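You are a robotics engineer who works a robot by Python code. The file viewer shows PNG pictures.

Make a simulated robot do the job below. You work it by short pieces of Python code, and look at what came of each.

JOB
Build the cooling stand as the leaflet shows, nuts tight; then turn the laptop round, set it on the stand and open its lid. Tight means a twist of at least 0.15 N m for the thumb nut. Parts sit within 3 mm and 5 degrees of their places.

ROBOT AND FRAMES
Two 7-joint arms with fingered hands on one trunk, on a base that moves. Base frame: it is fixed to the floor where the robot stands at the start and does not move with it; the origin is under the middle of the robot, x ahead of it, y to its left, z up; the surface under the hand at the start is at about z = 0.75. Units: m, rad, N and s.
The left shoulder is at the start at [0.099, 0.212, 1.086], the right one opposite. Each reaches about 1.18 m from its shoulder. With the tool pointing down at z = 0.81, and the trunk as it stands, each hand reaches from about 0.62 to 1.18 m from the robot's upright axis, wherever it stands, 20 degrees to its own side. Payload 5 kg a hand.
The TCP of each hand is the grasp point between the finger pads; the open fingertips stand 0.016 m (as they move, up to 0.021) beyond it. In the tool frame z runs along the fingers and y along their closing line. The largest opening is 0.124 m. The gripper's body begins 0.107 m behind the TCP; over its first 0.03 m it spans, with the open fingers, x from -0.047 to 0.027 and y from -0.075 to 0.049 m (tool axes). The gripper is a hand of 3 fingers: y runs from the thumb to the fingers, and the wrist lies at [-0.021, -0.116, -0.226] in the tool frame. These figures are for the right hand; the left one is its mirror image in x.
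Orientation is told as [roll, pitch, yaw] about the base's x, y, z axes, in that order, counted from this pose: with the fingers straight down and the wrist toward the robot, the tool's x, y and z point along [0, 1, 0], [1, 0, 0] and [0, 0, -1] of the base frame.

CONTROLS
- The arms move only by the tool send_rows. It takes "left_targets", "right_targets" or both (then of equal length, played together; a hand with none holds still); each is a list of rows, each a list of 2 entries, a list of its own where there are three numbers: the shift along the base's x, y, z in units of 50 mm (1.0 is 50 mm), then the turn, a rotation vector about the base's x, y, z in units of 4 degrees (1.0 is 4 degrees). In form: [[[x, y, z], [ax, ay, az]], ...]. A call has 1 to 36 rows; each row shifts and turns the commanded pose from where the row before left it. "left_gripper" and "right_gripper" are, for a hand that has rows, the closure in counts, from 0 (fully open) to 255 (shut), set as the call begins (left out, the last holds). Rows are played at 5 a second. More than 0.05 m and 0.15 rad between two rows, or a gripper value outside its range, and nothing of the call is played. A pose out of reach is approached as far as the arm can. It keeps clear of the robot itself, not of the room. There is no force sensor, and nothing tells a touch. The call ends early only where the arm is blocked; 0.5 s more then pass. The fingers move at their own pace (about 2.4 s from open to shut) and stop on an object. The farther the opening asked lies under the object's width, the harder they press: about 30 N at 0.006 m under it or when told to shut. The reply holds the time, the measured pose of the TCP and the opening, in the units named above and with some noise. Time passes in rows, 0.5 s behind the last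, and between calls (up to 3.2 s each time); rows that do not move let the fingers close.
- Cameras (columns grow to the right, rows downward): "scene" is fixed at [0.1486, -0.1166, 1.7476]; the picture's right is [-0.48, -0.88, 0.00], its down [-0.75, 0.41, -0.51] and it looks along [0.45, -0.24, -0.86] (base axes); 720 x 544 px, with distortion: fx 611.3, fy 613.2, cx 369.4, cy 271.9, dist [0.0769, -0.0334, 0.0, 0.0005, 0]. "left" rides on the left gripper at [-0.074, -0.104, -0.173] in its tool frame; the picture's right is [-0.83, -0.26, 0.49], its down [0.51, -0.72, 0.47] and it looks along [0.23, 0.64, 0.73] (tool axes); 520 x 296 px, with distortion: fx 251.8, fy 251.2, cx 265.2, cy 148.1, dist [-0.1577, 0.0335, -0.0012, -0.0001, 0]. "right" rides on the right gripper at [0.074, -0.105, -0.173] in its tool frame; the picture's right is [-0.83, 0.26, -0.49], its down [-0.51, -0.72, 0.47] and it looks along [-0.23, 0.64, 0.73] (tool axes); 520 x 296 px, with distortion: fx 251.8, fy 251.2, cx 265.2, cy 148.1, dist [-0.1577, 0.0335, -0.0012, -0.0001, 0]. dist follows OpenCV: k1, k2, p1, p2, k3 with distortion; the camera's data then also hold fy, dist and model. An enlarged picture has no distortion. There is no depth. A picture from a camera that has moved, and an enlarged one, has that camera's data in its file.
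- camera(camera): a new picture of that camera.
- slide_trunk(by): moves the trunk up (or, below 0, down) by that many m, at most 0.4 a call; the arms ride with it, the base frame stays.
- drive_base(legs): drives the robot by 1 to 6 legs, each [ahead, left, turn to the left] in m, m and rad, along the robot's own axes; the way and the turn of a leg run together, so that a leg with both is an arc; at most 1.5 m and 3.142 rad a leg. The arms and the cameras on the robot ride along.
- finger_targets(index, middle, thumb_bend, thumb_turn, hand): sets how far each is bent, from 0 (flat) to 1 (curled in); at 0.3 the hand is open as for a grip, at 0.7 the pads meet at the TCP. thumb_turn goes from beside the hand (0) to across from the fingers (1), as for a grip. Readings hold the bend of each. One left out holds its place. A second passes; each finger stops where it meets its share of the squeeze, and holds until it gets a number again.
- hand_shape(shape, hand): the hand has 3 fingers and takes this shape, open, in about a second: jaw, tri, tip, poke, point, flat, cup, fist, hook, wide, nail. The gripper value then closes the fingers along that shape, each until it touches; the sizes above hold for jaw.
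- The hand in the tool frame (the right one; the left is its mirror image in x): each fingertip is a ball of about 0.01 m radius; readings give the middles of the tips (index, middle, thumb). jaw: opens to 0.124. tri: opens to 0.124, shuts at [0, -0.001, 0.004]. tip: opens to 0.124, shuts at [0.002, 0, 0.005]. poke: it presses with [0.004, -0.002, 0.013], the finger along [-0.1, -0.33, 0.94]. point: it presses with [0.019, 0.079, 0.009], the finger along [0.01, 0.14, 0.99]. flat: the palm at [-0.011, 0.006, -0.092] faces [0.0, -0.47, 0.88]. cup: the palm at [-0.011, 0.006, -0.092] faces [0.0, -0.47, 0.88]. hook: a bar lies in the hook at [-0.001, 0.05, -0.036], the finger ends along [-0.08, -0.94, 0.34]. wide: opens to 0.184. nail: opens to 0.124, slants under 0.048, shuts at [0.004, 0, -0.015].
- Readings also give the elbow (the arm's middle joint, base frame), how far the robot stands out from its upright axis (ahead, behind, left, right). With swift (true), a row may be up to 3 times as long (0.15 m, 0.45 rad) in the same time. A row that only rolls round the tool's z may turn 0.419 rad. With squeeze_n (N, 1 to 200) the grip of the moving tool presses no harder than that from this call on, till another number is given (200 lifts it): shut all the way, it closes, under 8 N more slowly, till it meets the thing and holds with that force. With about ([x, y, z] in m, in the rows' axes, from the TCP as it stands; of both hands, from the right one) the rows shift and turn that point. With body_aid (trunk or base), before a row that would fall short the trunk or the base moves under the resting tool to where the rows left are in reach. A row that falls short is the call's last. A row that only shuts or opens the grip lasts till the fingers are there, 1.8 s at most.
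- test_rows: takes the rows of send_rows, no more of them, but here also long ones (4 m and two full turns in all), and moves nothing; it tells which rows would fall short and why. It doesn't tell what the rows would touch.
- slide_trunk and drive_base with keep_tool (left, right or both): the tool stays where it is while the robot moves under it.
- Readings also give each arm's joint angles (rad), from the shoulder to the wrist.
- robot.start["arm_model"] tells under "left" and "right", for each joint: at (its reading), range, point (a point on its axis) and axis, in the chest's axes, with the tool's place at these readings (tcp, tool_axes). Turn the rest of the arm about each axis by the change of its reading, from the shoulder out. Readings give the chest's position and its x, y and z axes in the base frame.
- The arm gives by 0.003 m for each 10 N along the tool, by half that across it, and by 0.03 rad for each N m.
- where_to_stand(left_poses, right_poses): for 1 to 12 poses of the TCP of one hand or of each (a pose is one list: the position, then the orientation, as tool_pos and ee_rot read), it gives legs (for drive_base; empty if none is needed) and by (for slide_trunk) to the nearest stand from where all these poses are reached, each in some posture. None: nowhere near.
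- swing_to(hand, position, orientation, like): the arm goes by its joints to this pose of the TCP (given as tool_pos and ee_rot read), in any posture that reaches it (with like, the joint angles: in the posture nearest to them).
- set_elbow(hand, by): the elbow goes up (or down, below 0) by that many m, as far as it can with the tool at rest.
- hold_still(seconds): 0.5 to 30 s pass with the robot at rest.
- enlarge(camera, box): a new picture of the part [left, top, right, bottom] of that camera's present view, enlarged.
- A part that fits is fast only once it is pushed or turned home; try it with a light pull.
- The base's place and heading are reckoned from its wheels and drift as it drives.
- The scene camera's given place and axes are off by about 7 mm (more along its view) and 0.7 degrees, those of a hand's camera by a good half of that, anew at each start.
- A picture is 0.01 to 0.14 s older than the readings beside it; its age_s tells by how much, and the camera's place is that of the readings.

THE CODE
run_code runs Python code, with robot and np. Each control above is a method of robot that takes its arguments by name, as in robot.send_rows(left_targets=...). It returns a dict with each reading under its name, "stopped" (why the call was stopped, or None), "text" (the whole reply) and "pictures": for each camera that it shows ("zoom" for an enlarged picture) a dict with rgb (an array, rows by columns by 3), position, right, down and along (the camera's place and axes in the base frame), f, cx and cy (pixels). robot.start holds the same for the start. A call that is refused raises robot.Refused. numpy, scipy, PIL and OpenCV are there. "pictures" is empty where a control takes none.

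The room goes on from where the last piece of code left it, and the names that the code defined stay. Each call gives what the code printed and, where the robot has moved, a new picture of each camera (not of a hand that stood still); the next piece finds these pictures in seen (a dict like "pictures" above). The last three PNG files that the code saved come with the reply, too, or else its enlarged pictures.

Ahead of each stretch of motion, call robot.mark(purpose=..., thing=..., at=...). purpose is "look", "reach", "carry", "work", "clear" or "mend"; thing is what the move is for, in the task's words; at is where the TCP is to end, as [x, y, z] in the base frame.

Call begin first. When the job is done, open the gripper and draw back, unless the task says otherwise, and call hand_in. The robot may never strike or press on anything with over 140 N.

Request:
begin()

```text
The code runs in /workdir/runs/start0.
time_s: 0.0
left_tool_pos: [0.8545, -0.0377, 1.0036]
left_ee_rot: [0.002, 0.0, 0.0]
left_grip_width: 0.1237
left_shape: jaw
left_bend: [0.3, 0.3, 0.3, 0.97]
left_fingertips: [[-0.0093, 0.0713, 0.0037], [0.0163, 0.0706, 0.0046], [0.0004, -0.0726, 0.0017]]
left_joint angles: [1.723, -0.005, -0.49, 1.595, 0.22, -1.988, 0.539]
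left_elbow: [0.5387, 0.1926, 0.8957]
right_tool_pos: [0.4112, -0.5707, 1.0146]
right_ee_rot: [0.002, -0.001, -0.001]
right_grip_width: 0.1234
right_shape: jaw
right_bend: [0.3, 0.3, 0.3, 0.97]
right_fingertips: [[0.0086, 0.071, 0.0043], [-0.0162, 0.072, 0.0048], [-0.0002, -0.0717, 0.0014]]
right_joint angles: [0.141, 1.065, 1.311, 2.269, 1.492, -1.799, 0.211]
right_elbow: [0.0144, -0.6489, 0.9051]
trunk travel left (down, up): [-0.275, 0.288]
robot x, y, heading: [0.002, -0.0035, -0.004]
stands out: [0.951, 0.297, 0.287, 0.723]
chest position: [0.0831, 0.0003, 1.0986]
chest axes: [[0.8074, 0.0, -0.59], [0.0, 1.0, 0.0], [0.59, 0.0, 0.8074]]
at 0 s; pictures: scene, right, left
```

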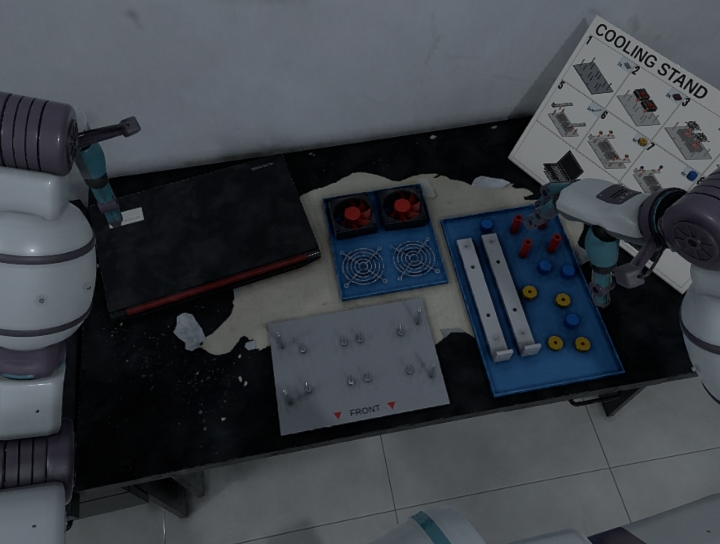

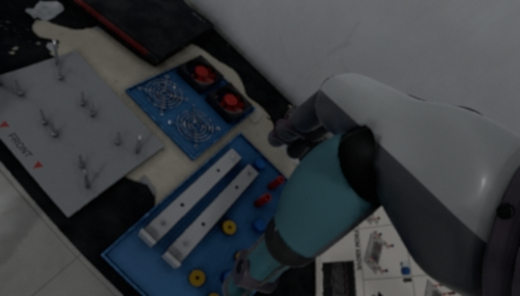

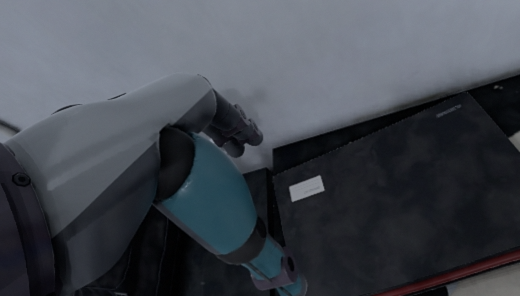

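```python
from PIL import Image
import cv2
print(robot.start.keys())
for k,v in robot.start['pictures'].items():
    print(k,{a:(b if a!='rgb' else b.shape) for a,b in v.items()})
print(robot.start['arm_model'])
def sv(p,name,gain=1.5):
    im=p['rgb'] if isinstance(p,dict) else p
    im=np.clip(255*(im/255.)**0.75*1.15,0,255).astype(np.uint8)
    Image.fromarray(im).save(name)
z=robot.enlarge(camera='scene',box=[500,5,720,215]); zl=z['pictures']['zoom']; sv(zl,'a.png')
print({a:(b if a!='rgb' else b.shape) for a,b in zl.items()})
z=robot.enlarge(camera='scene',box=[430,195,640,405]); zt=z['pictures']['zoom']; sv(zt,'b.png')
z=robot.enlarge(camera='scene',box=[255,280,465,445]); zb=z['pictures']['zoom']; sv(zb,'c.png')
```

```text
dict_keys(['stopped', 'text', 'time_s', 'left_tool_pos', 'left_ee_rot', 'left_grip_width', 'left_shape', 'left_bend', 'left_fingertips', 'left_joint angles', 'left_elbow', 'right_tool_pos', 'right_ee_rot', 'right_grip_width', 'right_shape', 'right_bend', 'right_fingertips', 'right_joint angles', 'right_elbow', 'trunk travel left (down, up)', 'robot x, y, heading', 'stands out', 'chest position', 'chest axes', 'pictures', 'arm_model'])
scene {'position': array([ 0.1486, -0.1166,  1.7476]), 'right': array([-0.4764, -0.8792,  0.    ]), 'down': array([-0.7542,  0.4086, -0.514 ]), 'along': array([ 0.4519, -0.2449, -0.8578]), 'f': 611.3, 'cx': 369.4, 'cy': 271.9, 'fy': 613.2, 'dist': array([ 0.0769, -0.0334,  0.    ,  0.0005,  0.    ]), 'model': 'radial', 'age_s': 0.05, 'rgb': (544, 720, 3)}
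right {'position': array([ 0.3097, -0.4978,  1.1869]), 'right': array([ 0.2616, -0.8307,  0.4915]), 'down': array([-0.722 , -0.5063, -0.4715]), 'along': array([ 0.6405, -0.2314, -0.7322]), 'f': 251.8, 'cx': 265.2, 'cy': 148.1, 'fy': 251.2, 'dist': array([-1.577e-01,  3.350e-02, -1.200e-03, -1.000e-04,  0.000e+00]), 'model': 'radial', 'age_s': 0.032, 'rgb': (296, 520, 3)}
left {'position': array([ 0.7504, -0.1098,  1.1769]), 'right': array([-0.262 , -0.8302, -0.4921]), 'down': array([-0.7219,  0.507 , -0.4711]), 'along': array([ 0.6406,  0.2317, -0.7321]), 'f': 251.8, 'cx': 265.2, 'cy': 148.1, 'fy': 251.2, 'dist': array([-1.577e-01,  3.350e-02, -1.200e-03, -1.000e-04,  0.000e+00]), 'model': 'radial', 'age_s': 0.032, 'rgb': (296, 520, 3)}
{'left': {'at': [1.72264, -0.00454, -0.48956, 1.59488, 0.21956, -1.98741, 0.54], 'range': [[-1.15192, 2.96706], [-0.40143, 2.56563], [-2.56563, 2.56563], [0.03491, 2.51327], [-2.86234, 2.86234], [-2.00713, 2.00713], [-3.00197, 3.00197]], 'point': [[0.02, 0.1279, 0.0], [0.02, 0.2117, 0.0], [0.1619, 0.2111, 0.0217], [0.488, 0.1927, 0.1037], [0.5009, 0.1257, 0.2325], [0.453, -0.0155, 0.4932], [0.5056, -0.0155, 0.4773]], 'axis': [[0.0, -1.0, 0.0], [-0.1512, 0.0, 0.9885], [-0.9885, 0.0045, -0.1512], [0.0672, -0.8825, -0.4655], [0.1594, 0.47, -0.8681], [-0.149, -0.8578, -0.4918], [-0.9569, -0.0002, 0.2903]], 'slides': [False, False, False, False, False, False, False], 'tcp': [0.6795, -0.0368, 0.3793], 'tool_axes': [[-0.0003, 1.0, -0.0001], [0.8077, 0.0003, 0.5896], [0.5896, 0.0, -0.8077]]}, 'right': {'at': [0.14207, 1.06535, 1.31004, 2.26875, 1.49156, -1.79874, 0.21101], 'range': [[-1.15192, 2.96706], [-0.40143, 2.56563], [-2.56563, 2.56563], [0.03491, 2.51327], [-2.86234, 2.86234], [-2.00713, 2.00713], [-3.00197, 3.00197]], 'point': [[0.02, -0.128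, 0.0], [0.02, -0.2117, 0.0], [0.0298, -0.3373, -0.0688], [0.0577, -0.6471, -0.1979], [0.0711, -0.6532, -0.0529], [0.0891, -0.5919, 0.2405], [0.1417, -0.5919, 0.2246]], 'axis': [[0.0, -1.0, 0.0], [-0.9899, 0.0, -0.1416], [0.0686, -0.875, -0.4793], [-0.9884, -0.1248, 0.0865], [0.0597, 0.204, 0.9772], [0.0609, -0.9778, 0.2004], [0.9571, 0.0002, -0.2898]], 'slides': [False, False, False, False, False, False, False], 'tcp': [0.3156, -0.5705, 0.1268], 'tool_axes': [[-0.0002, 1.0, 0.0001], [0.8074, 0.0001, 0.59], [0.59, 0.0002, -0.8074]]}}
{'position': array([ 0.1486, -0.1166,  1.7476]), 'right': array([-0.4764, -0.8792,  0.    ]), 'down': array([-0.7542,  0.4086, -0.514 ]), 'along': array([ 0.4519, -0.2449, -0.8578]), 'f': 1618.6, 'cx': -244.2, 'cy': 693.3, 'age_s': 0.05, 'rgb': (546, 720, 3)}
at 0 s; pictures: a.png, b.png, c.png
```

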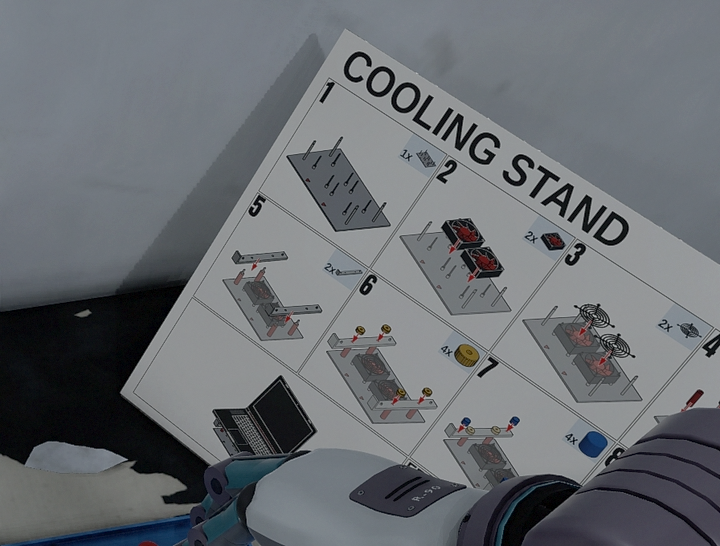

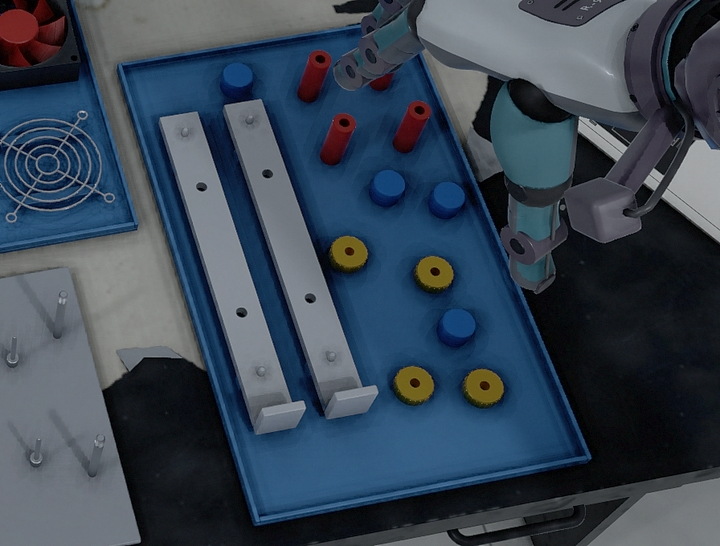

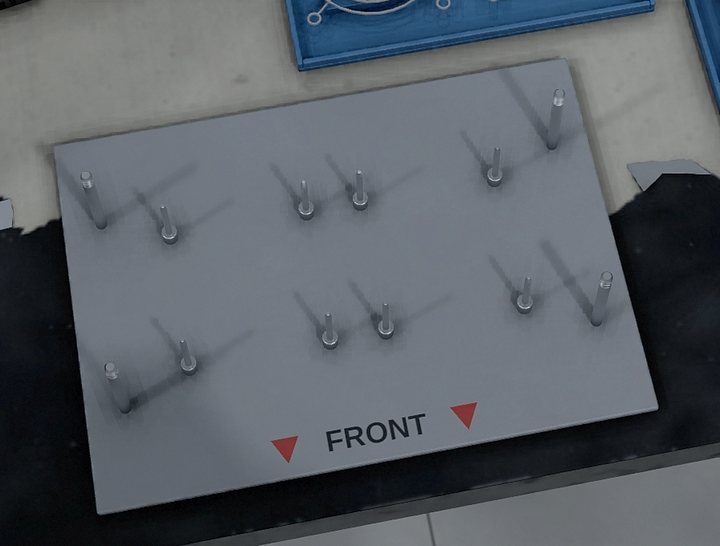

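```python
def zoom(cam,box,name=None):
    z=robot.enlarge(camera=cam,box=[int(round(b)) for b in box])['pictures']['zoom']
    if name: sv(z,name)
    return z
zoom('scene',[560,30,680,135],'a.png');zoom('scene',[535,85,655,195],'b.png');zoom('scene',[620,70,720,200],'c.png')
```

```text
at 0 s; pictures: a.png, b.png, c.png
```

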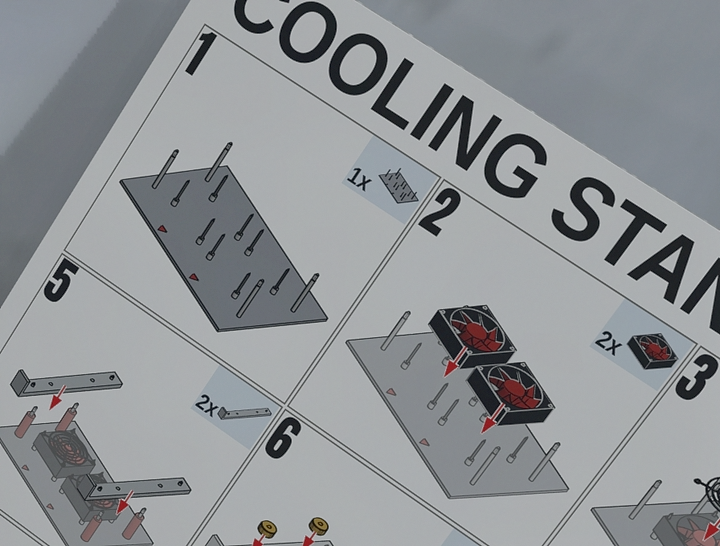

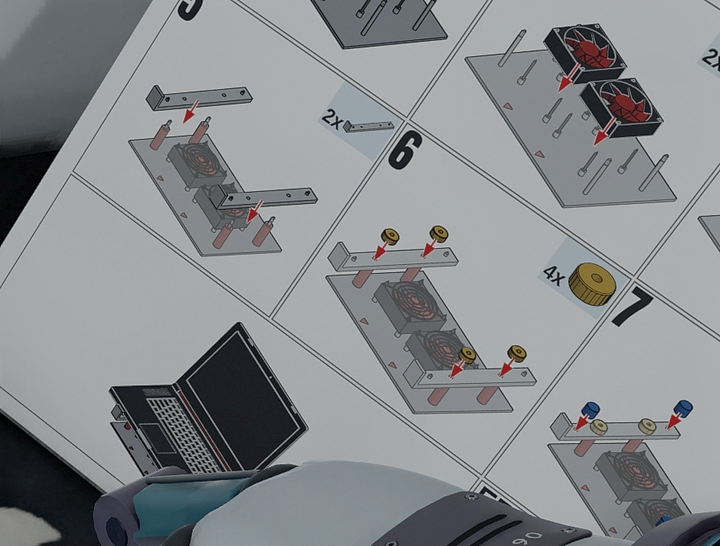

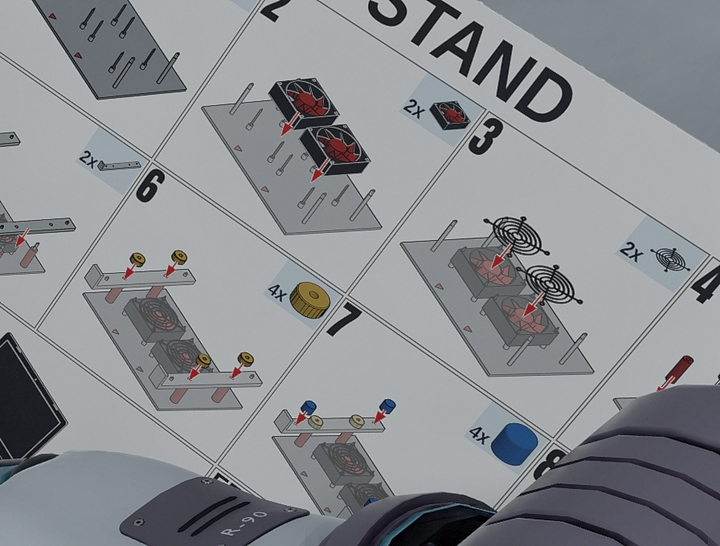

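```python
zoom('right',[300,185,460,296],'a.png');zf=zoom('scene',[315,175,455,305],'b.png');zlap=zoom('scene',[80,135,330,335],'c.png')
```

```text
at 0 s; pictures: a.png, b.png, c.png
```

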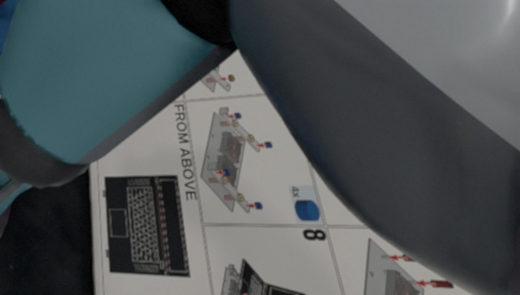

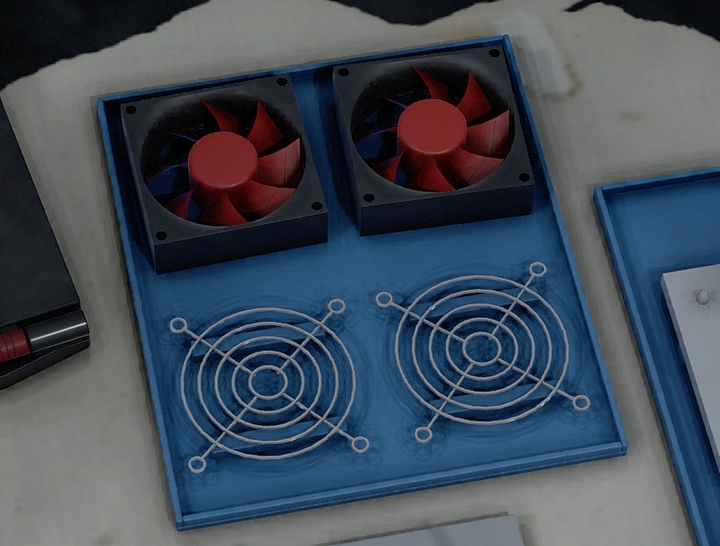

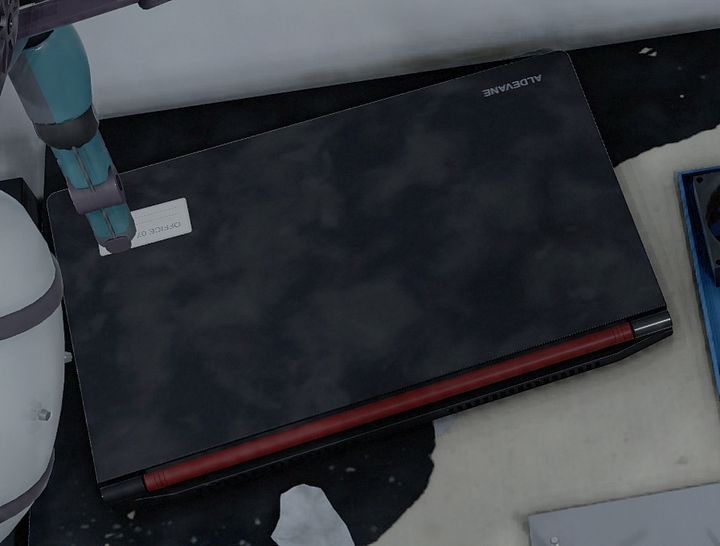

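```python
from scipy.spatial.transform import Rotation as Rot
from scipy.optimize import least_squares
np.set_printoptions(precision=4,suppress=True,linewidth=150)
def Kof(p): return np.array([[p['f'],0,p['cx']],[0,p.get('fy',p['f']),p['cy']],[0,0,1.]])
def Rof(p): return np.array([p['right'],p['down'],p['along']]).T
def ray(p,u,v):
    if p.get('dist') is not None:
        xy=cv2.undistortPointsIter(np.array([[[u,v]]],float),Kof(p),np.array(p['dist'],float),None,None,(3,50,1e-9))[0,0]
    else: xy=[(u-p['cx'])/p['f'],(v-p['cy'])/p.get('fy',p['f'])]
    d=Rof(p)@np.array([xy[0],xy[1],1.]); return np.array(p['position']),d/np.linalg.norm(d)
def onz(p,u,v,z):
    o,d=ray(p,u,v); return o+d*(z-o[2])/d[2]
def proj(p,X):
    X=np.atleast_2d(np.array(X,float)); c=(X-p['position'])@Rof(p)
    D=np.array(p['dist'],float) if p.get('dist') is not None else np.zeros(5)
    return cv2.projectPoints(c,np.zeros(3),np.zeros(3),Kof(p),D)[0][:,0].squeeze()
def tri(obs):
    A=np.zeros((3,3));b=np.zeros(3);rs=[]
    for p,u,v in obs:
        o,d=ray(p,u,v);M=np.eye(3)-np.outer(d,d);A+=M;b+=M@o;rs.append((o,M))
    X=np.linalg.solve(A,b);return X,[round(float(np.linalg.norm(M@(X-o))),4) for o,M in rs]
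S0=robot.start['pictures']
for n,(u,v) in dict(plBL=(55,146),plBR=(566,58),plFR=(657,408),plFL=(98,513)).items(): print(n,onz(zb,u,v,0.755))
for n,(u,v) in dict(a=(102,227),b=(552,148),c=(597,324),d=(126,411)).items(): print('stud',n,onz(zb,u,v,0.755))
for n,(u,v) in dict(a=(47,192),b=(567,50),c=(672,335),d=(100,502)).items(): print('lap',n,onz(zlap,u,v,0.77))
for n,(u,v) in dict(a=(0,503),b=(700,372),wall1=(300,152),wall2=(520,117),left=(75,300)).items(): print('table',n,onz(S0['scene'],u,v,0.75))
zr1=zoom('right',[0,20,200,220],'a.png');zr2=zoom('right',[110,40,280,170],'b.png');zr3=zoom('right',[90,130,310,296],'c.png')
```

```text
plBL [ 0.6623 -0.1888  0.755 ]
plBR [ 0.5773 -0.4588  0.755 ]
plFR [ 0.3839 -0.396   0.755 ]
plFL [ 0.4691 -0.1273  0.755 ]
stud a [ 0.6069 -0.1916  0.755 ]
stud b [ 0.5336 -0.4238  0.755 ]
stud c [ 0.4364 -0.3928  0.755 ]
stud d [ 0.5096 -0.1608  0.755 ]
lap a [1.0607 0.015  0.77  ]
lap b [ 1.0051 -0.3724  0.77  ]
lap c [ 0.7347 -0.3294  0.77  ]
lap d [0.7964 0.053  0.77  ]
table a [0.583  0.2854 0.75  ]
table b [ 0.2325 -0.8013  0.75  ]
table wall1 [ 1.008  -0.4129  0.75  ]
table wall2 [ 0.8661 -0.8852  0.75  ]
table left [0.8777 0.0993 0.75  ]
at 0 s; pictures: a.png, b.png, c.png
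```

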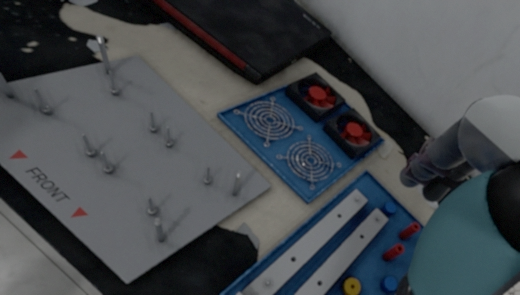

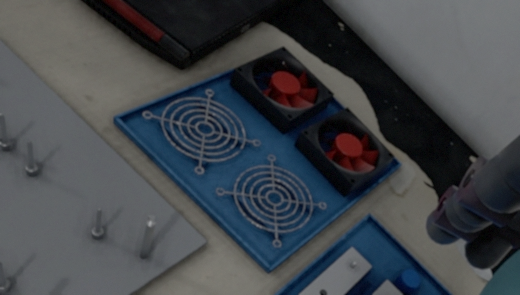

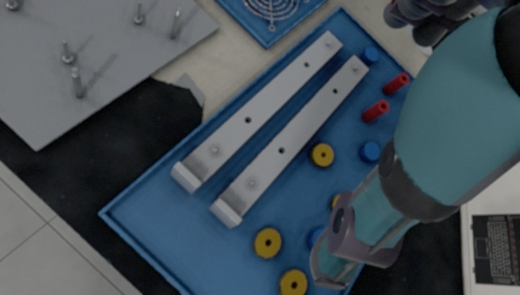

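```python
zoom('scene',[0,270,360,544],'a.png');zoom('left',[200,80,520,296],'b.png');zoom('scene',[240,215,340,300],'c.png')
```

```text
at 0 s; pictures: a.png, b.png, c.png
```

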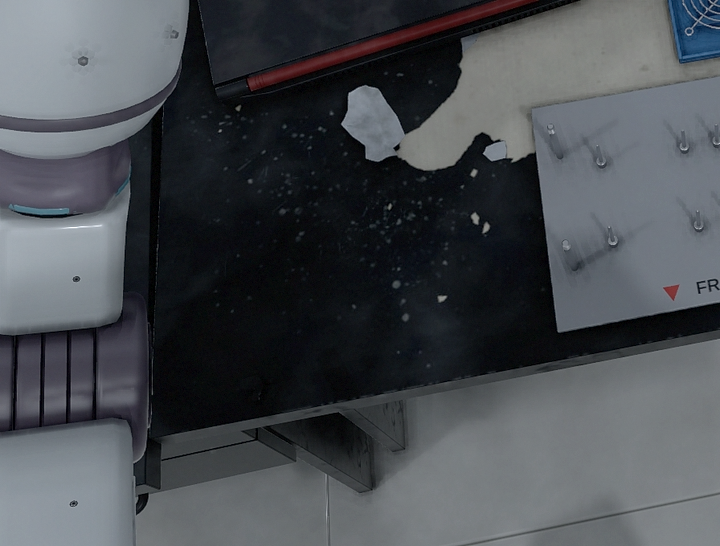

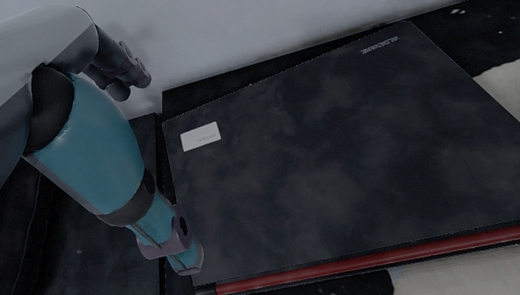

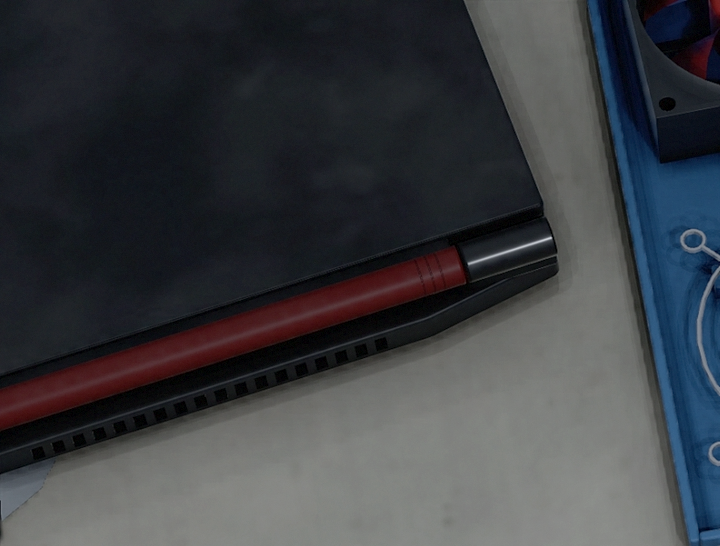

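```python
TH=np.radians(-17.6); O=np.array([0.5232,-0.2927,0.])
def Rz(a): return Rot.from_rotvec([0,0,a]).as_matrix()
def T2B(p): return O+Rz(TH)@np.array(p,float)
def B2T(p): return Rz(TH).T@(np.array(p,float)-O)
def topview(p,u0,u1,v0,v1,z,res=0.001,name=None,grid=0.05):
    us=np.arange(u1,u0,-res);vs=np.arange(v1,v0,-res)
    U,V=np.meshgrid(us,vs,indexing='ij')
    P=np.stack([U,V,np.full_like(U,z)],-1).reshape(-1,3)@Rz(TH).T+O
    uv=proj(p,P).reshape(len(us),len(vs),2).astype(np.float32)
    im=cv2.remap(p['rgb'],uv[...,0],uv[...,1],cv2.INTER_CUBIC)
    im=np.clip(255*(im/255.)**0.65*1.1,0,255).astype(np.uint8)
    if grid:
        for u in np.arange(np.ceil(u0/grid)*grid,u1,grid):
            r=int(round((u1-u)/res)); cv2.line(im,(0,r),(8,r),(255,255,0),1); cv2.putText(im,'%.3g'%round(u,4),(10,r+4),0,0.35,(255,255,0),1)
            for v in np.arange(np.ceil(v0/grid)*grid,v1,grid):
                c=int(round((v1-v)/res)); cv2.circle(im,(c,r),1,(0,255,0),-1)
        for v in np.arange(np.ceil(v0/grid)*grid,v1,grid):
            c=int(round((v1-v)/res)); cv2.line(im,(c,0),(c,8),(255,255,0),1); cv2.putText(im,'%.3g'%round(v,4),(c-12,20),0,0.35,(255,255,0),1)
    if name: Image.fromarray(im).save(name)
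    return im
topview(S0['scene'],-0.25,0.6,-0.7,0.65,0.755,0.00125,'a.png',0.1)
topview(S0['left'],0.0,0.6,0,0.8,0.755,0.001,'b.png',0.1);
```

```text
at 0 s; pictures: a.png, b.png
```

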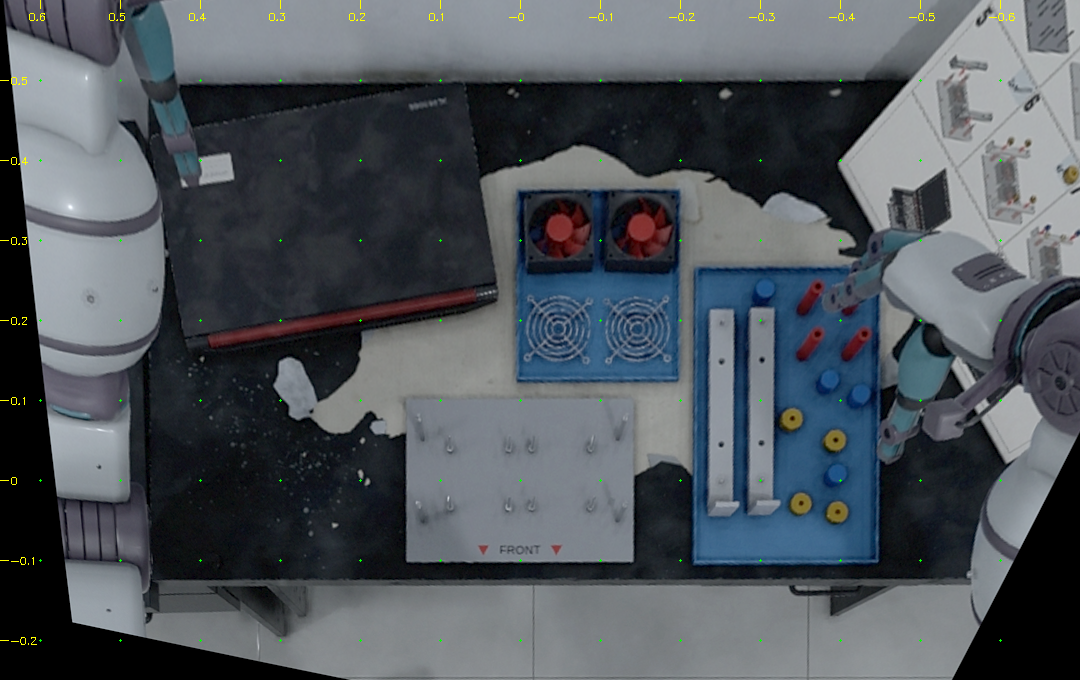

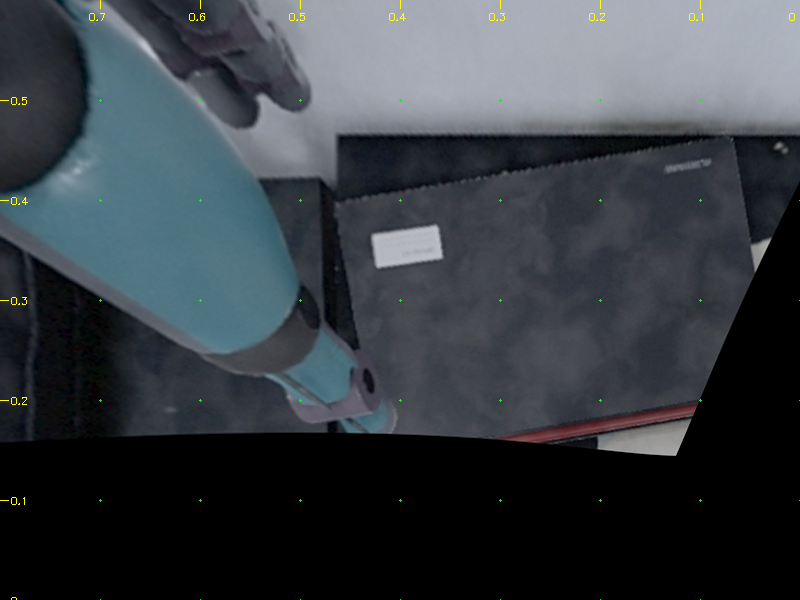

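```python
import time
t=time.time()
z=zoom('scene',[300,300,420,390]); print(time.time()-t,{a:(b if a!='rgb' else b.shape) for a,b in z.items()})
t=time.time()
z=zoom('right',[100,100,187,149]); print(time.time()-t,{a:(b if a!='rgb' else b.shape) for a,b in z.items()})
r=robot.camera(camera='right'); print(r['text']); print(r.keys())
r=robot.enlarge(camera='right',box=[100,100,187,149]); print(r['text']); print(r.keys())
import os; print(os.cpu_count())
```

```text
1.5788066387176514 {'position': array([ 0.1486, -0.1166,  1.7476]), 'right': array([-0.4764, -0.8792,  0.    ]), 'down': array([-0.7542,  0.4086, -0.514 ]), 'along': array([ 0.4519, -0.2449, -0.8578]), 'f': 3671.1, 'cx': 416.3, 'cy': -163.3, 'age_s': 0.05, 'rgb': (546, 720, 3)}
0.7516772747039795 {'position': array([ 0.3097, -0.4978,  1.1869]), 'right': array([ 0.2616, -0.8307,  0.4915]), 'down': array([-0.722 , -0.5063, -0.4715]), 'along': array([ 0.6405, -0.2314, -0.7322]), 'f': 1319.7, 'cx': 936.1, 'cy': 280.8, 'age_s': 0.032, 'rgb': (295, 520, 3)}
taken
dict_keys(['stopped', 'text', 'taken', 'pictures'])
5.24 times; it has an f, cx and cy of its own
dict_keys(['stopped', 'text', '5.24 times; it has an f, cx and cy of its own', 'pictures'])
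2
at 0 s; pictures: 017_zoom.png, 018_zoom.png, 020_zoom.png
```

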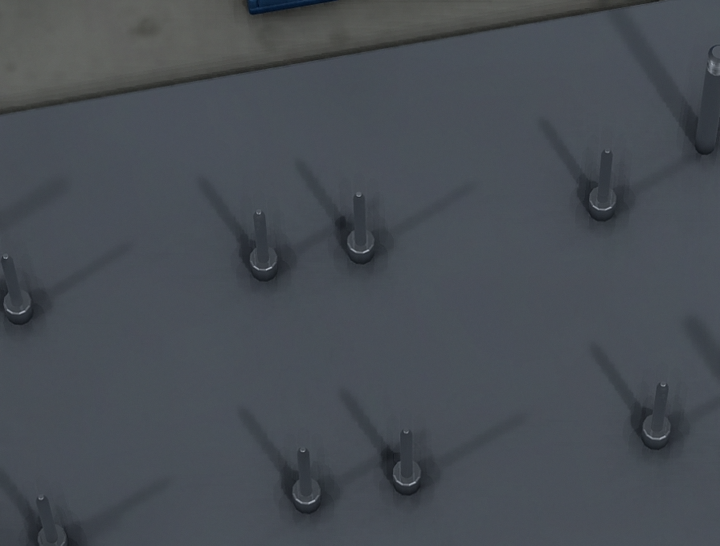

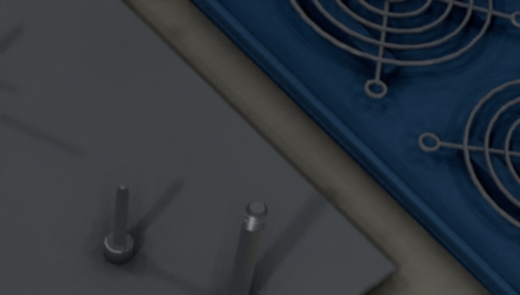

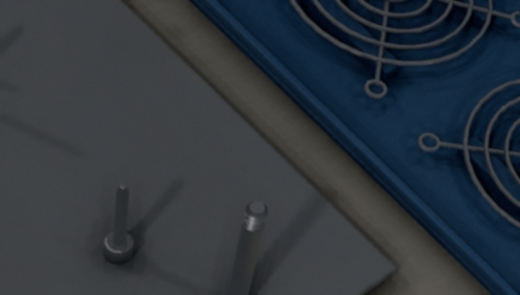

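```python
import pickle
SZ={'scene':(720,544),'right':(520,296),'left':(520,296)}
def stitch(cam,box,scale=6):
    W,H=SZ[cam]; w=W/scale; h=H/scale
    l,t,r,b=box
    nx=max(1,int(np.ceil((r-l-w)/(w*0.9)))+1); ny=max(1,int(np.ceil((b-t-h)/(h*0.88)))+1)
    xs=np.linspace(l,max(l,r-w),nx); ys=np.linspace(t,max(t,b-h),ny)
    tiles=[]
    for y in ys:
        for x in xs:
            x=min(max(x,0),W-w); y=min(max(y,0),H-h)
            tiles.append(robot.enlarge(camera=cam,box=[int(x),int(y),min(W,int(x+w)+1),min(H,int(y+h)+1)])['pictures']['zoom'])
    F={'scene':611.3}.get(cam,251.8)*scale
    x0=min(-q['cx']/q['f'] for q in tiles); x1=max((q['rgb'].shape[1]-1-q['cx'])/q['f'] for q in tiles)
    y0=min(-q['cy']/q['f'] for q in tiles); y1=max((q['rgb'].shape[0]-1-q['cy'])/q['f'] for q in tiles)
    cx=-x0*F; cy=-y0*F; Wd=int((x1-x0)*F)+1; Hd=int((y1-y0)*F)+1
    acc=np.zeros((Hd,Wd,3),np.float32); wt=np.zeros((Hd,Wd),np.float32)
    for q in tiles:
        s=F/q['f']; M=np.array([[s,0,cx-s*q['cx']],[0,s,cy-s*q['cy']]])
        hh,ww=q['rgb'].shape[:2]
        m=np.outer(np.minimum(np.minimum(np.arange(hh),np.arange(hh)[::-1]),20),np.minimum(np.minimum(np.arange(ww),np.arange(ww)[::-1]),20)).astype(np.float32)
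        mw=cv2.warpAffine(m,M,(Wd,Hd)); acc+=cv2.warpAffine(q['rgb'].astype(np.float32),M,(Wd,Hd),flags=cv2.INTER_CUBIC,borderMode=cv2.BORDER_REPLICATE)*mw[...,None]; wt+=mw
    out={k:np.mean([q[k] for q in tiles],0) for k in ['position','right','down','along']}
    out.update(rgb=np.clip(acc/np.maximum(wt,1e-6)[...,None],0,255).astype(np.uint8),f=F,cx=cx,cy=cy,cam=cam)
    return out
t=time.time()
SC0=stitch('scene',[80,120,640,445]); print(time.time()-t,SC0['rgb'].shape)
RC0=stitch('right',[0,0,300,296],5); print(time.time()-t,RC0['rgb'].shape)
LC0=stitch('left',[250,80,520,296],4); print(time.time()-t,LC0['rgb'].shape)
def gam(im,g=0.6,k=1.15): return np.clip(255*(im/255.)**g*k,0,255).astype(np.uint8)
def crop(p,l,t,r,b,name=None,s=1,step=50,g=0.6,k=1.15,marks=None):
    l,t,r,b=[int(round(a)) for a in (l,t,r,b)]
    M=np.array([[s,0,-l*s],[0,s,-t*s]],float)
    im=gam(cv2.warpAffine(p['rgb'],M,(int((r-l)*s),int((b-t)*s)),flags=cv2.INTER_CUBIC),g,k)
    if step:
        for x in range(-(-l//step)*step,r,step):
            c=int((x-l)*s); cv2.line(im,(c,0),(c,6),(255,255,0),1); cv2.putText(im,str(x),(c-14,17),0,0.35,(255,255,0),1)
        for y in range(-(-t//step)*step,b,step):
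            c=int((y-t)*s); cv2.line(im,(0,c),(6,c),(255,255,0),1); cv2.putText(im,str(y),(8,c+4),0,0.35,(255,255,0),1)
    if marks is not None:
        for m in np.atleast_2d(marks):
            cv2.circle(im,(int(round((m[0]-l)*s*16)),int(round((m[1]-t)*s*16))),20,(0,255,0),-1,cv2.LINE_AA,4)
    if name: Image.fromarray(im).save(name)
    return im
crop(RC0,0,0,RC0['rgb'].shape[1],RC0['rgb'].shape[0],'a.png',0.7,100)
crop(SC0,0,0,SC0['rgb'].shape[1],SC0['rgb'].shape[0],'b.png',0.4,200)
crop(LC0,0,0,LC0['rgb'].shape[1],LC0['rgb'].shape[0],'c.png',0.7,100);
```

```text
42.504889249801636 (1945, 3325, 3)
67.44161057472229 (1818, 1848, 3)
76.78027725219727 (1073, 1344, 3)
at 0 s; pictures: a.png, b.png, c.png
```

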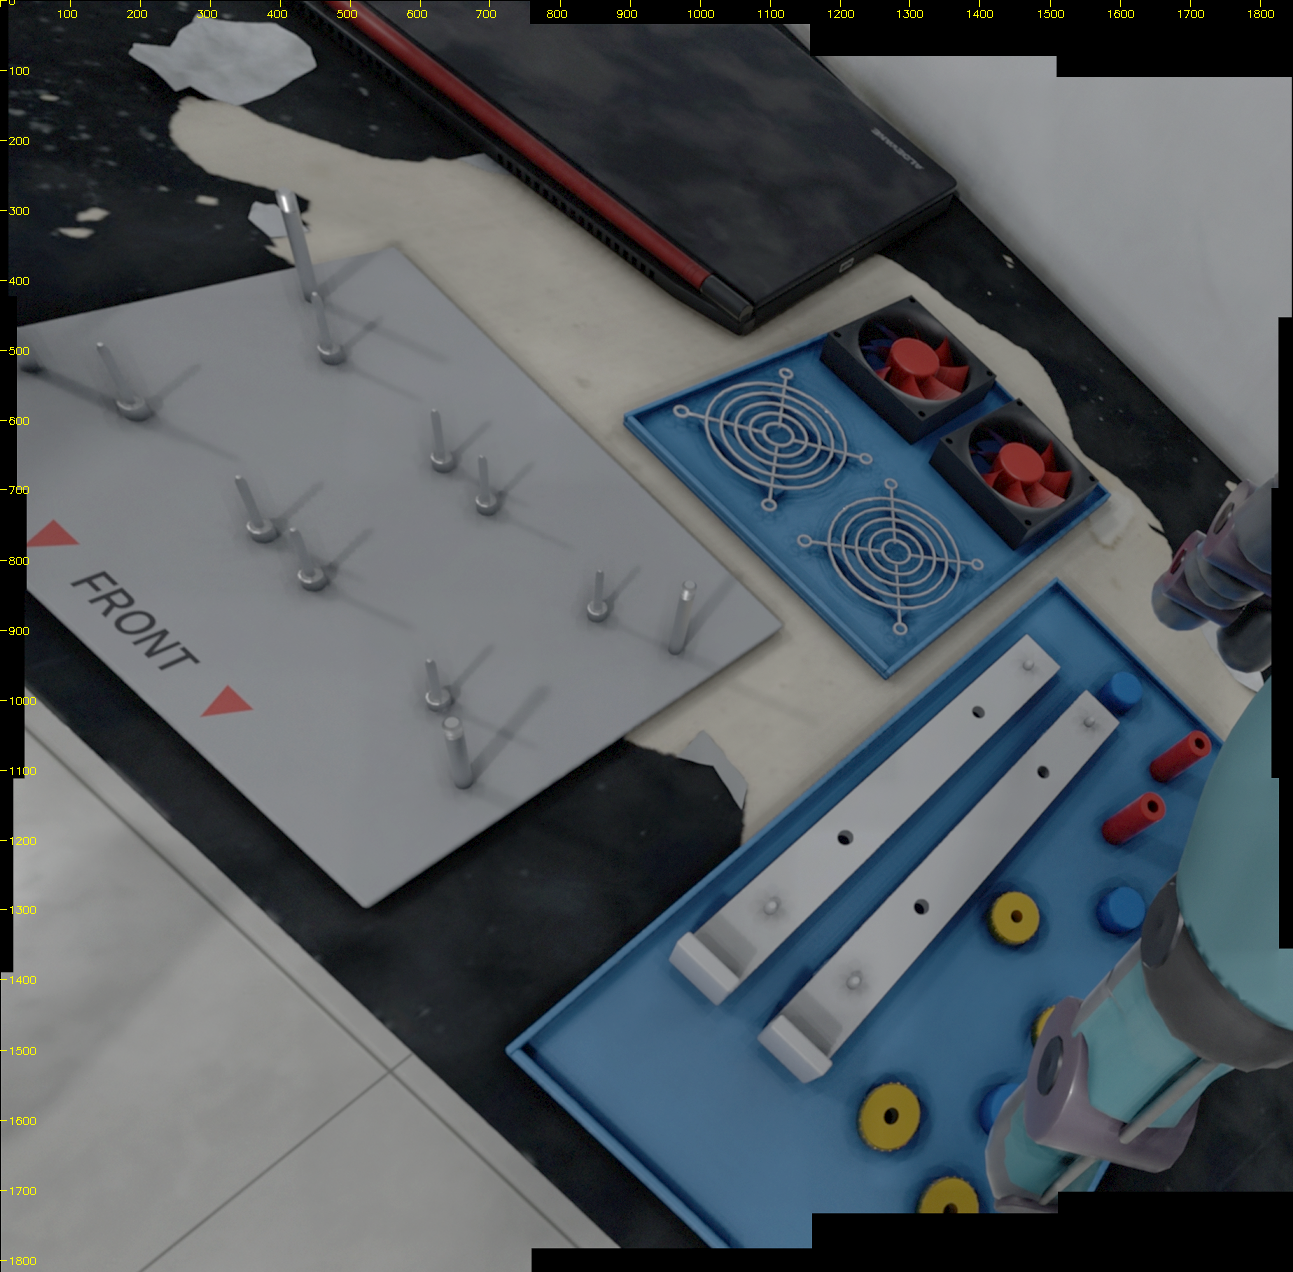

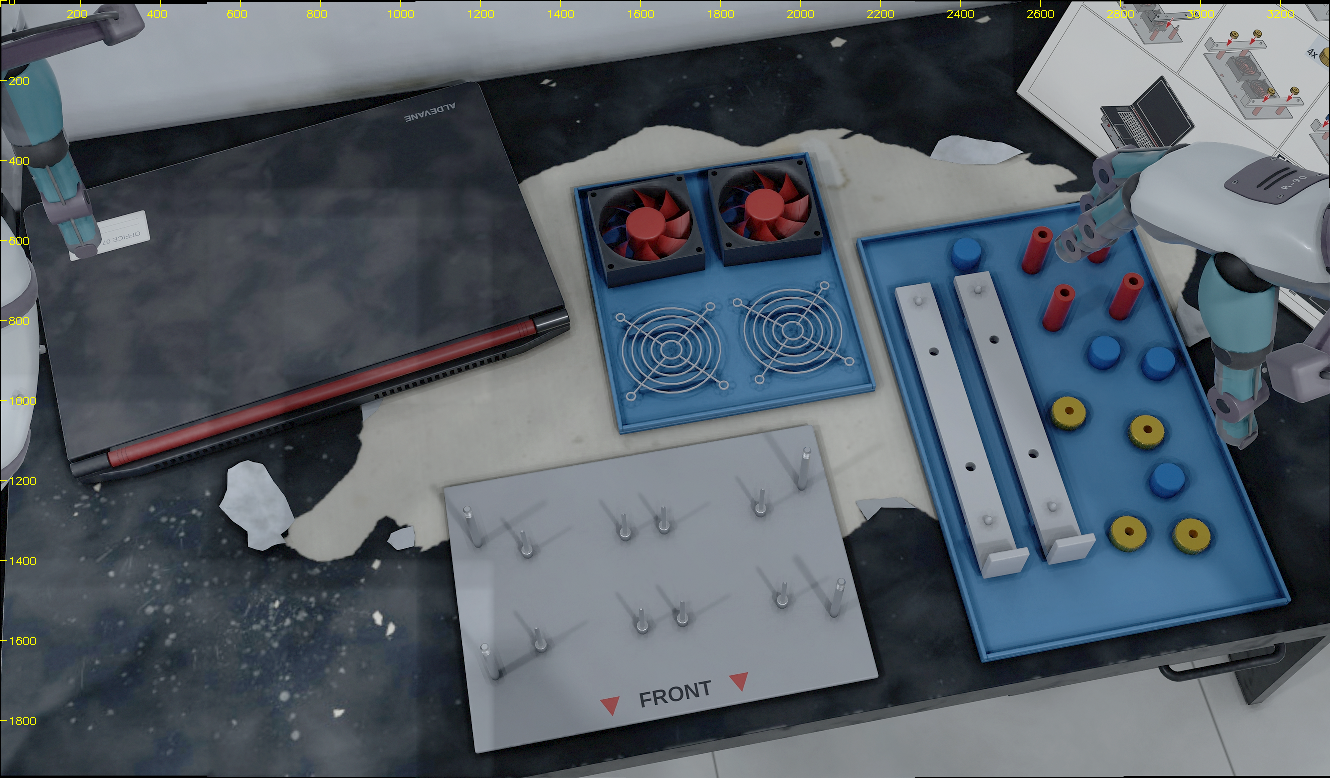

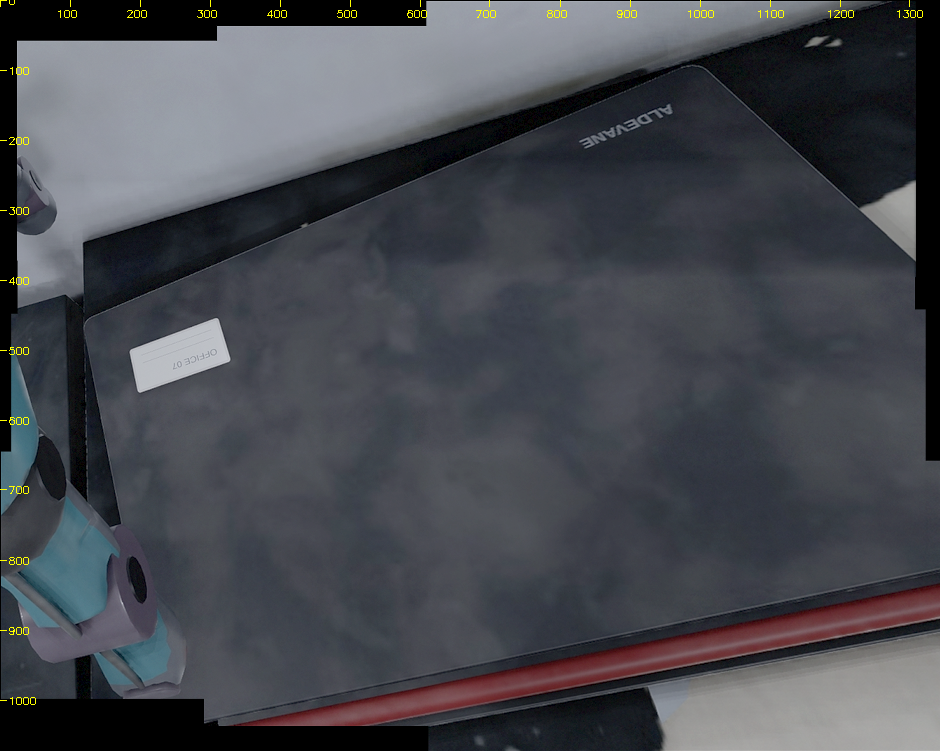

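```python
def gray(p):
    if 'g' not in p: p['g']=cv2.GaussianBlur(p['rgb'].astype(np.float32).mean(2),(0,0),0.8)
    return p['g']
def symc(p,uv,R=10,srch=5):
    g=gray(p); n=2*R+1; yy,xx=np.mgrid[-R:R+1,-R:R+1]; m=(np.hypot(xx,yy)<=R)
    def cost(c):
        a=cv2.getRectSubPix(g,(n,n),(float(c[0]),float(c[1]))); b=a[::-1,::-1]
        a=a[m]-a[m].mean(); b=b[m]-b[m].mean(); return -(a*b).sum()/((a*a).sum()+1e-6)
    best=np.array(uv,float)
    for st,k in ((1,srch),(0.25,4)):
        c=[(cost(best+[i*st,j*st]),i,j) for i in range(-k,k+1) for j in range(-k,k+1)]
        _,i,j=min(c); best=best+[i*st,j*st]
    return best
def tipc(p,uv,srch=5):
    g=cv2.GaussianBlur(gray(p)[int(uv[1])-20:int(uv[1])+21,int(uv[0])-20:int(uv[0])+21],(0,0),1.2)
    w=g[20-srch:21+srch,20-srch:21+srch]; j,i=np.unravel_index(w.argmax(),w.shape)
    ww=np.clip(g[20-srch+j-3:20-srch+j+4,20-srch+i-3:20-srch+i+4]-(w.max()+np.median(g))/2,0,None); yy,xx=np.mgrid[-3:4,-3:4]
    return np.array([int(uv[0])-srch+i+(ww*xx).sum()/ww.sum(),int(uv[1])-srch+j+(ww*yy).sum()/ww.sum()])
def montage(p,pts,name,R=20,s=3.5,cols=8,g=0.6):
    ims=[]
    for n,uv in pts.items():
        M=np.array([[s,0,-(uv[0]-R)*s],[0,s,-(uv[1]-R)*s]],float); N=int(2*R*s)
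        im=cv2.warpAffine(p['rgb'],M,(N,N),flags=cv2.INTER_CUBIC).astype(float)
        lo,hi=np.percentile(im,0.2),np.percentile(im,99.9); im=(np.clip((im-lo)/(hi-lo+1e-6),0,1)**0.8*255).astype(np.uint8).copy()
        c=N//2
        for a,b in (((c,0),(c,c-14)),((c,c+14),(c,N)),((0,c),(c-14,c)),((c+14,c),(N,c))): cv2.line(im,a,b,(0,255,0),1)
        im[c,c]=(255,0,0); cv2.circle(im,(c,c),1,(255,0,0),-1)
        cv2.putText(im,n,(2,12),0,0.42,(255,255,0),1); im[-1]=255; im[:,-1]=255; ims.append(im)
    while len(ims)%cols: ims.append(ims[0]*0)
    Image.fromarray(np.vstack([np.hstack(ims[i:i+cols]) for i in range(0,len(ims),cols)])).save(name)
r_=dict(g1FL=(681,411),g1BL=(786,373),g1BR=(866,458),g1FR=(768,505),g2FL=(804,541),g2BL=(891,484),g2BR=(977,564),g2FR=(900,629),
f1FL=(837,343),f1BL=(912,303),f1BR=(989,376),f1FR=(919,414),f2FL=(949,443),f2BL=(1018,405),f2BR=(1091,481),f2FR=(1031,526),
r1b=(978,712),r1f=(845,837),r2b=(1043,772),r2f=(921,907),n1=(1016,916),n3=(891,1115),s1=(1199,743),s3=(1153,806),
p1BL=(315,293),p1FL=(100,343),p1BR=(435,410),p1FR=(239,477),p2BL=(483,456),p2FL=(294,529),p2BR=(599,571),p2FR=(430,660),tBL=(285,195),tBR=(689,585),tFR=(452,722))
s_=dict(g1BL=(620,317),g1BR=(710,306),g1FR=(724,385),g1FL=(631,396),g2BL=(737,302),g2BR=(824,285),g2FR=(849,361),g2FL=(759,379),
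f1BL=(593,194),f1BR=(680,177),f1FR=(700,249),f1FL=(610,266),f2BL=(715,172),f2BR=(800,162),f2FR=(817,233),f2FL=(729,243),
r1b=(934,351),r1f=(970,466),r2b=(994,339),r2f=(1033,453),n1=(1069,410),n2=(1147,429),n3=(1129,531),n4=(1193,535),s1=(1043,234),s3=(1065,292),s4=(1134,280),
p1BL=(524,531),p1FL=(539,627),p1BR=(624,513),p1FR=(641,608),p2BL=(664,506),p2FL=(683,601),p2BR=(762,489),p2FR=(785,582),tBL=(467,510),tFL=(484,648),tBR=(807,451),tFR=(841,581))
def refine(p,d,sc):
    o={}
    for n,uv in d.items():
        uv=np.array(uv,float)/sc
        o[n]=tipc(p,uv) if n[0]=='p' else (uv if n[0]=='t' else symc(p,uv,{'g':12,'f':9,'r':15,'n':15,'s':13}[n[0]]))
    return o
oR0=refine(RC0,r_,0.7); oS0=refine(SC0,s_,0.4)
montage(RC0,oR0,'a.png'); montage(SC0,oS0,'b.png')
```

```text
at 0 s; pictures: a.png, b.png
```

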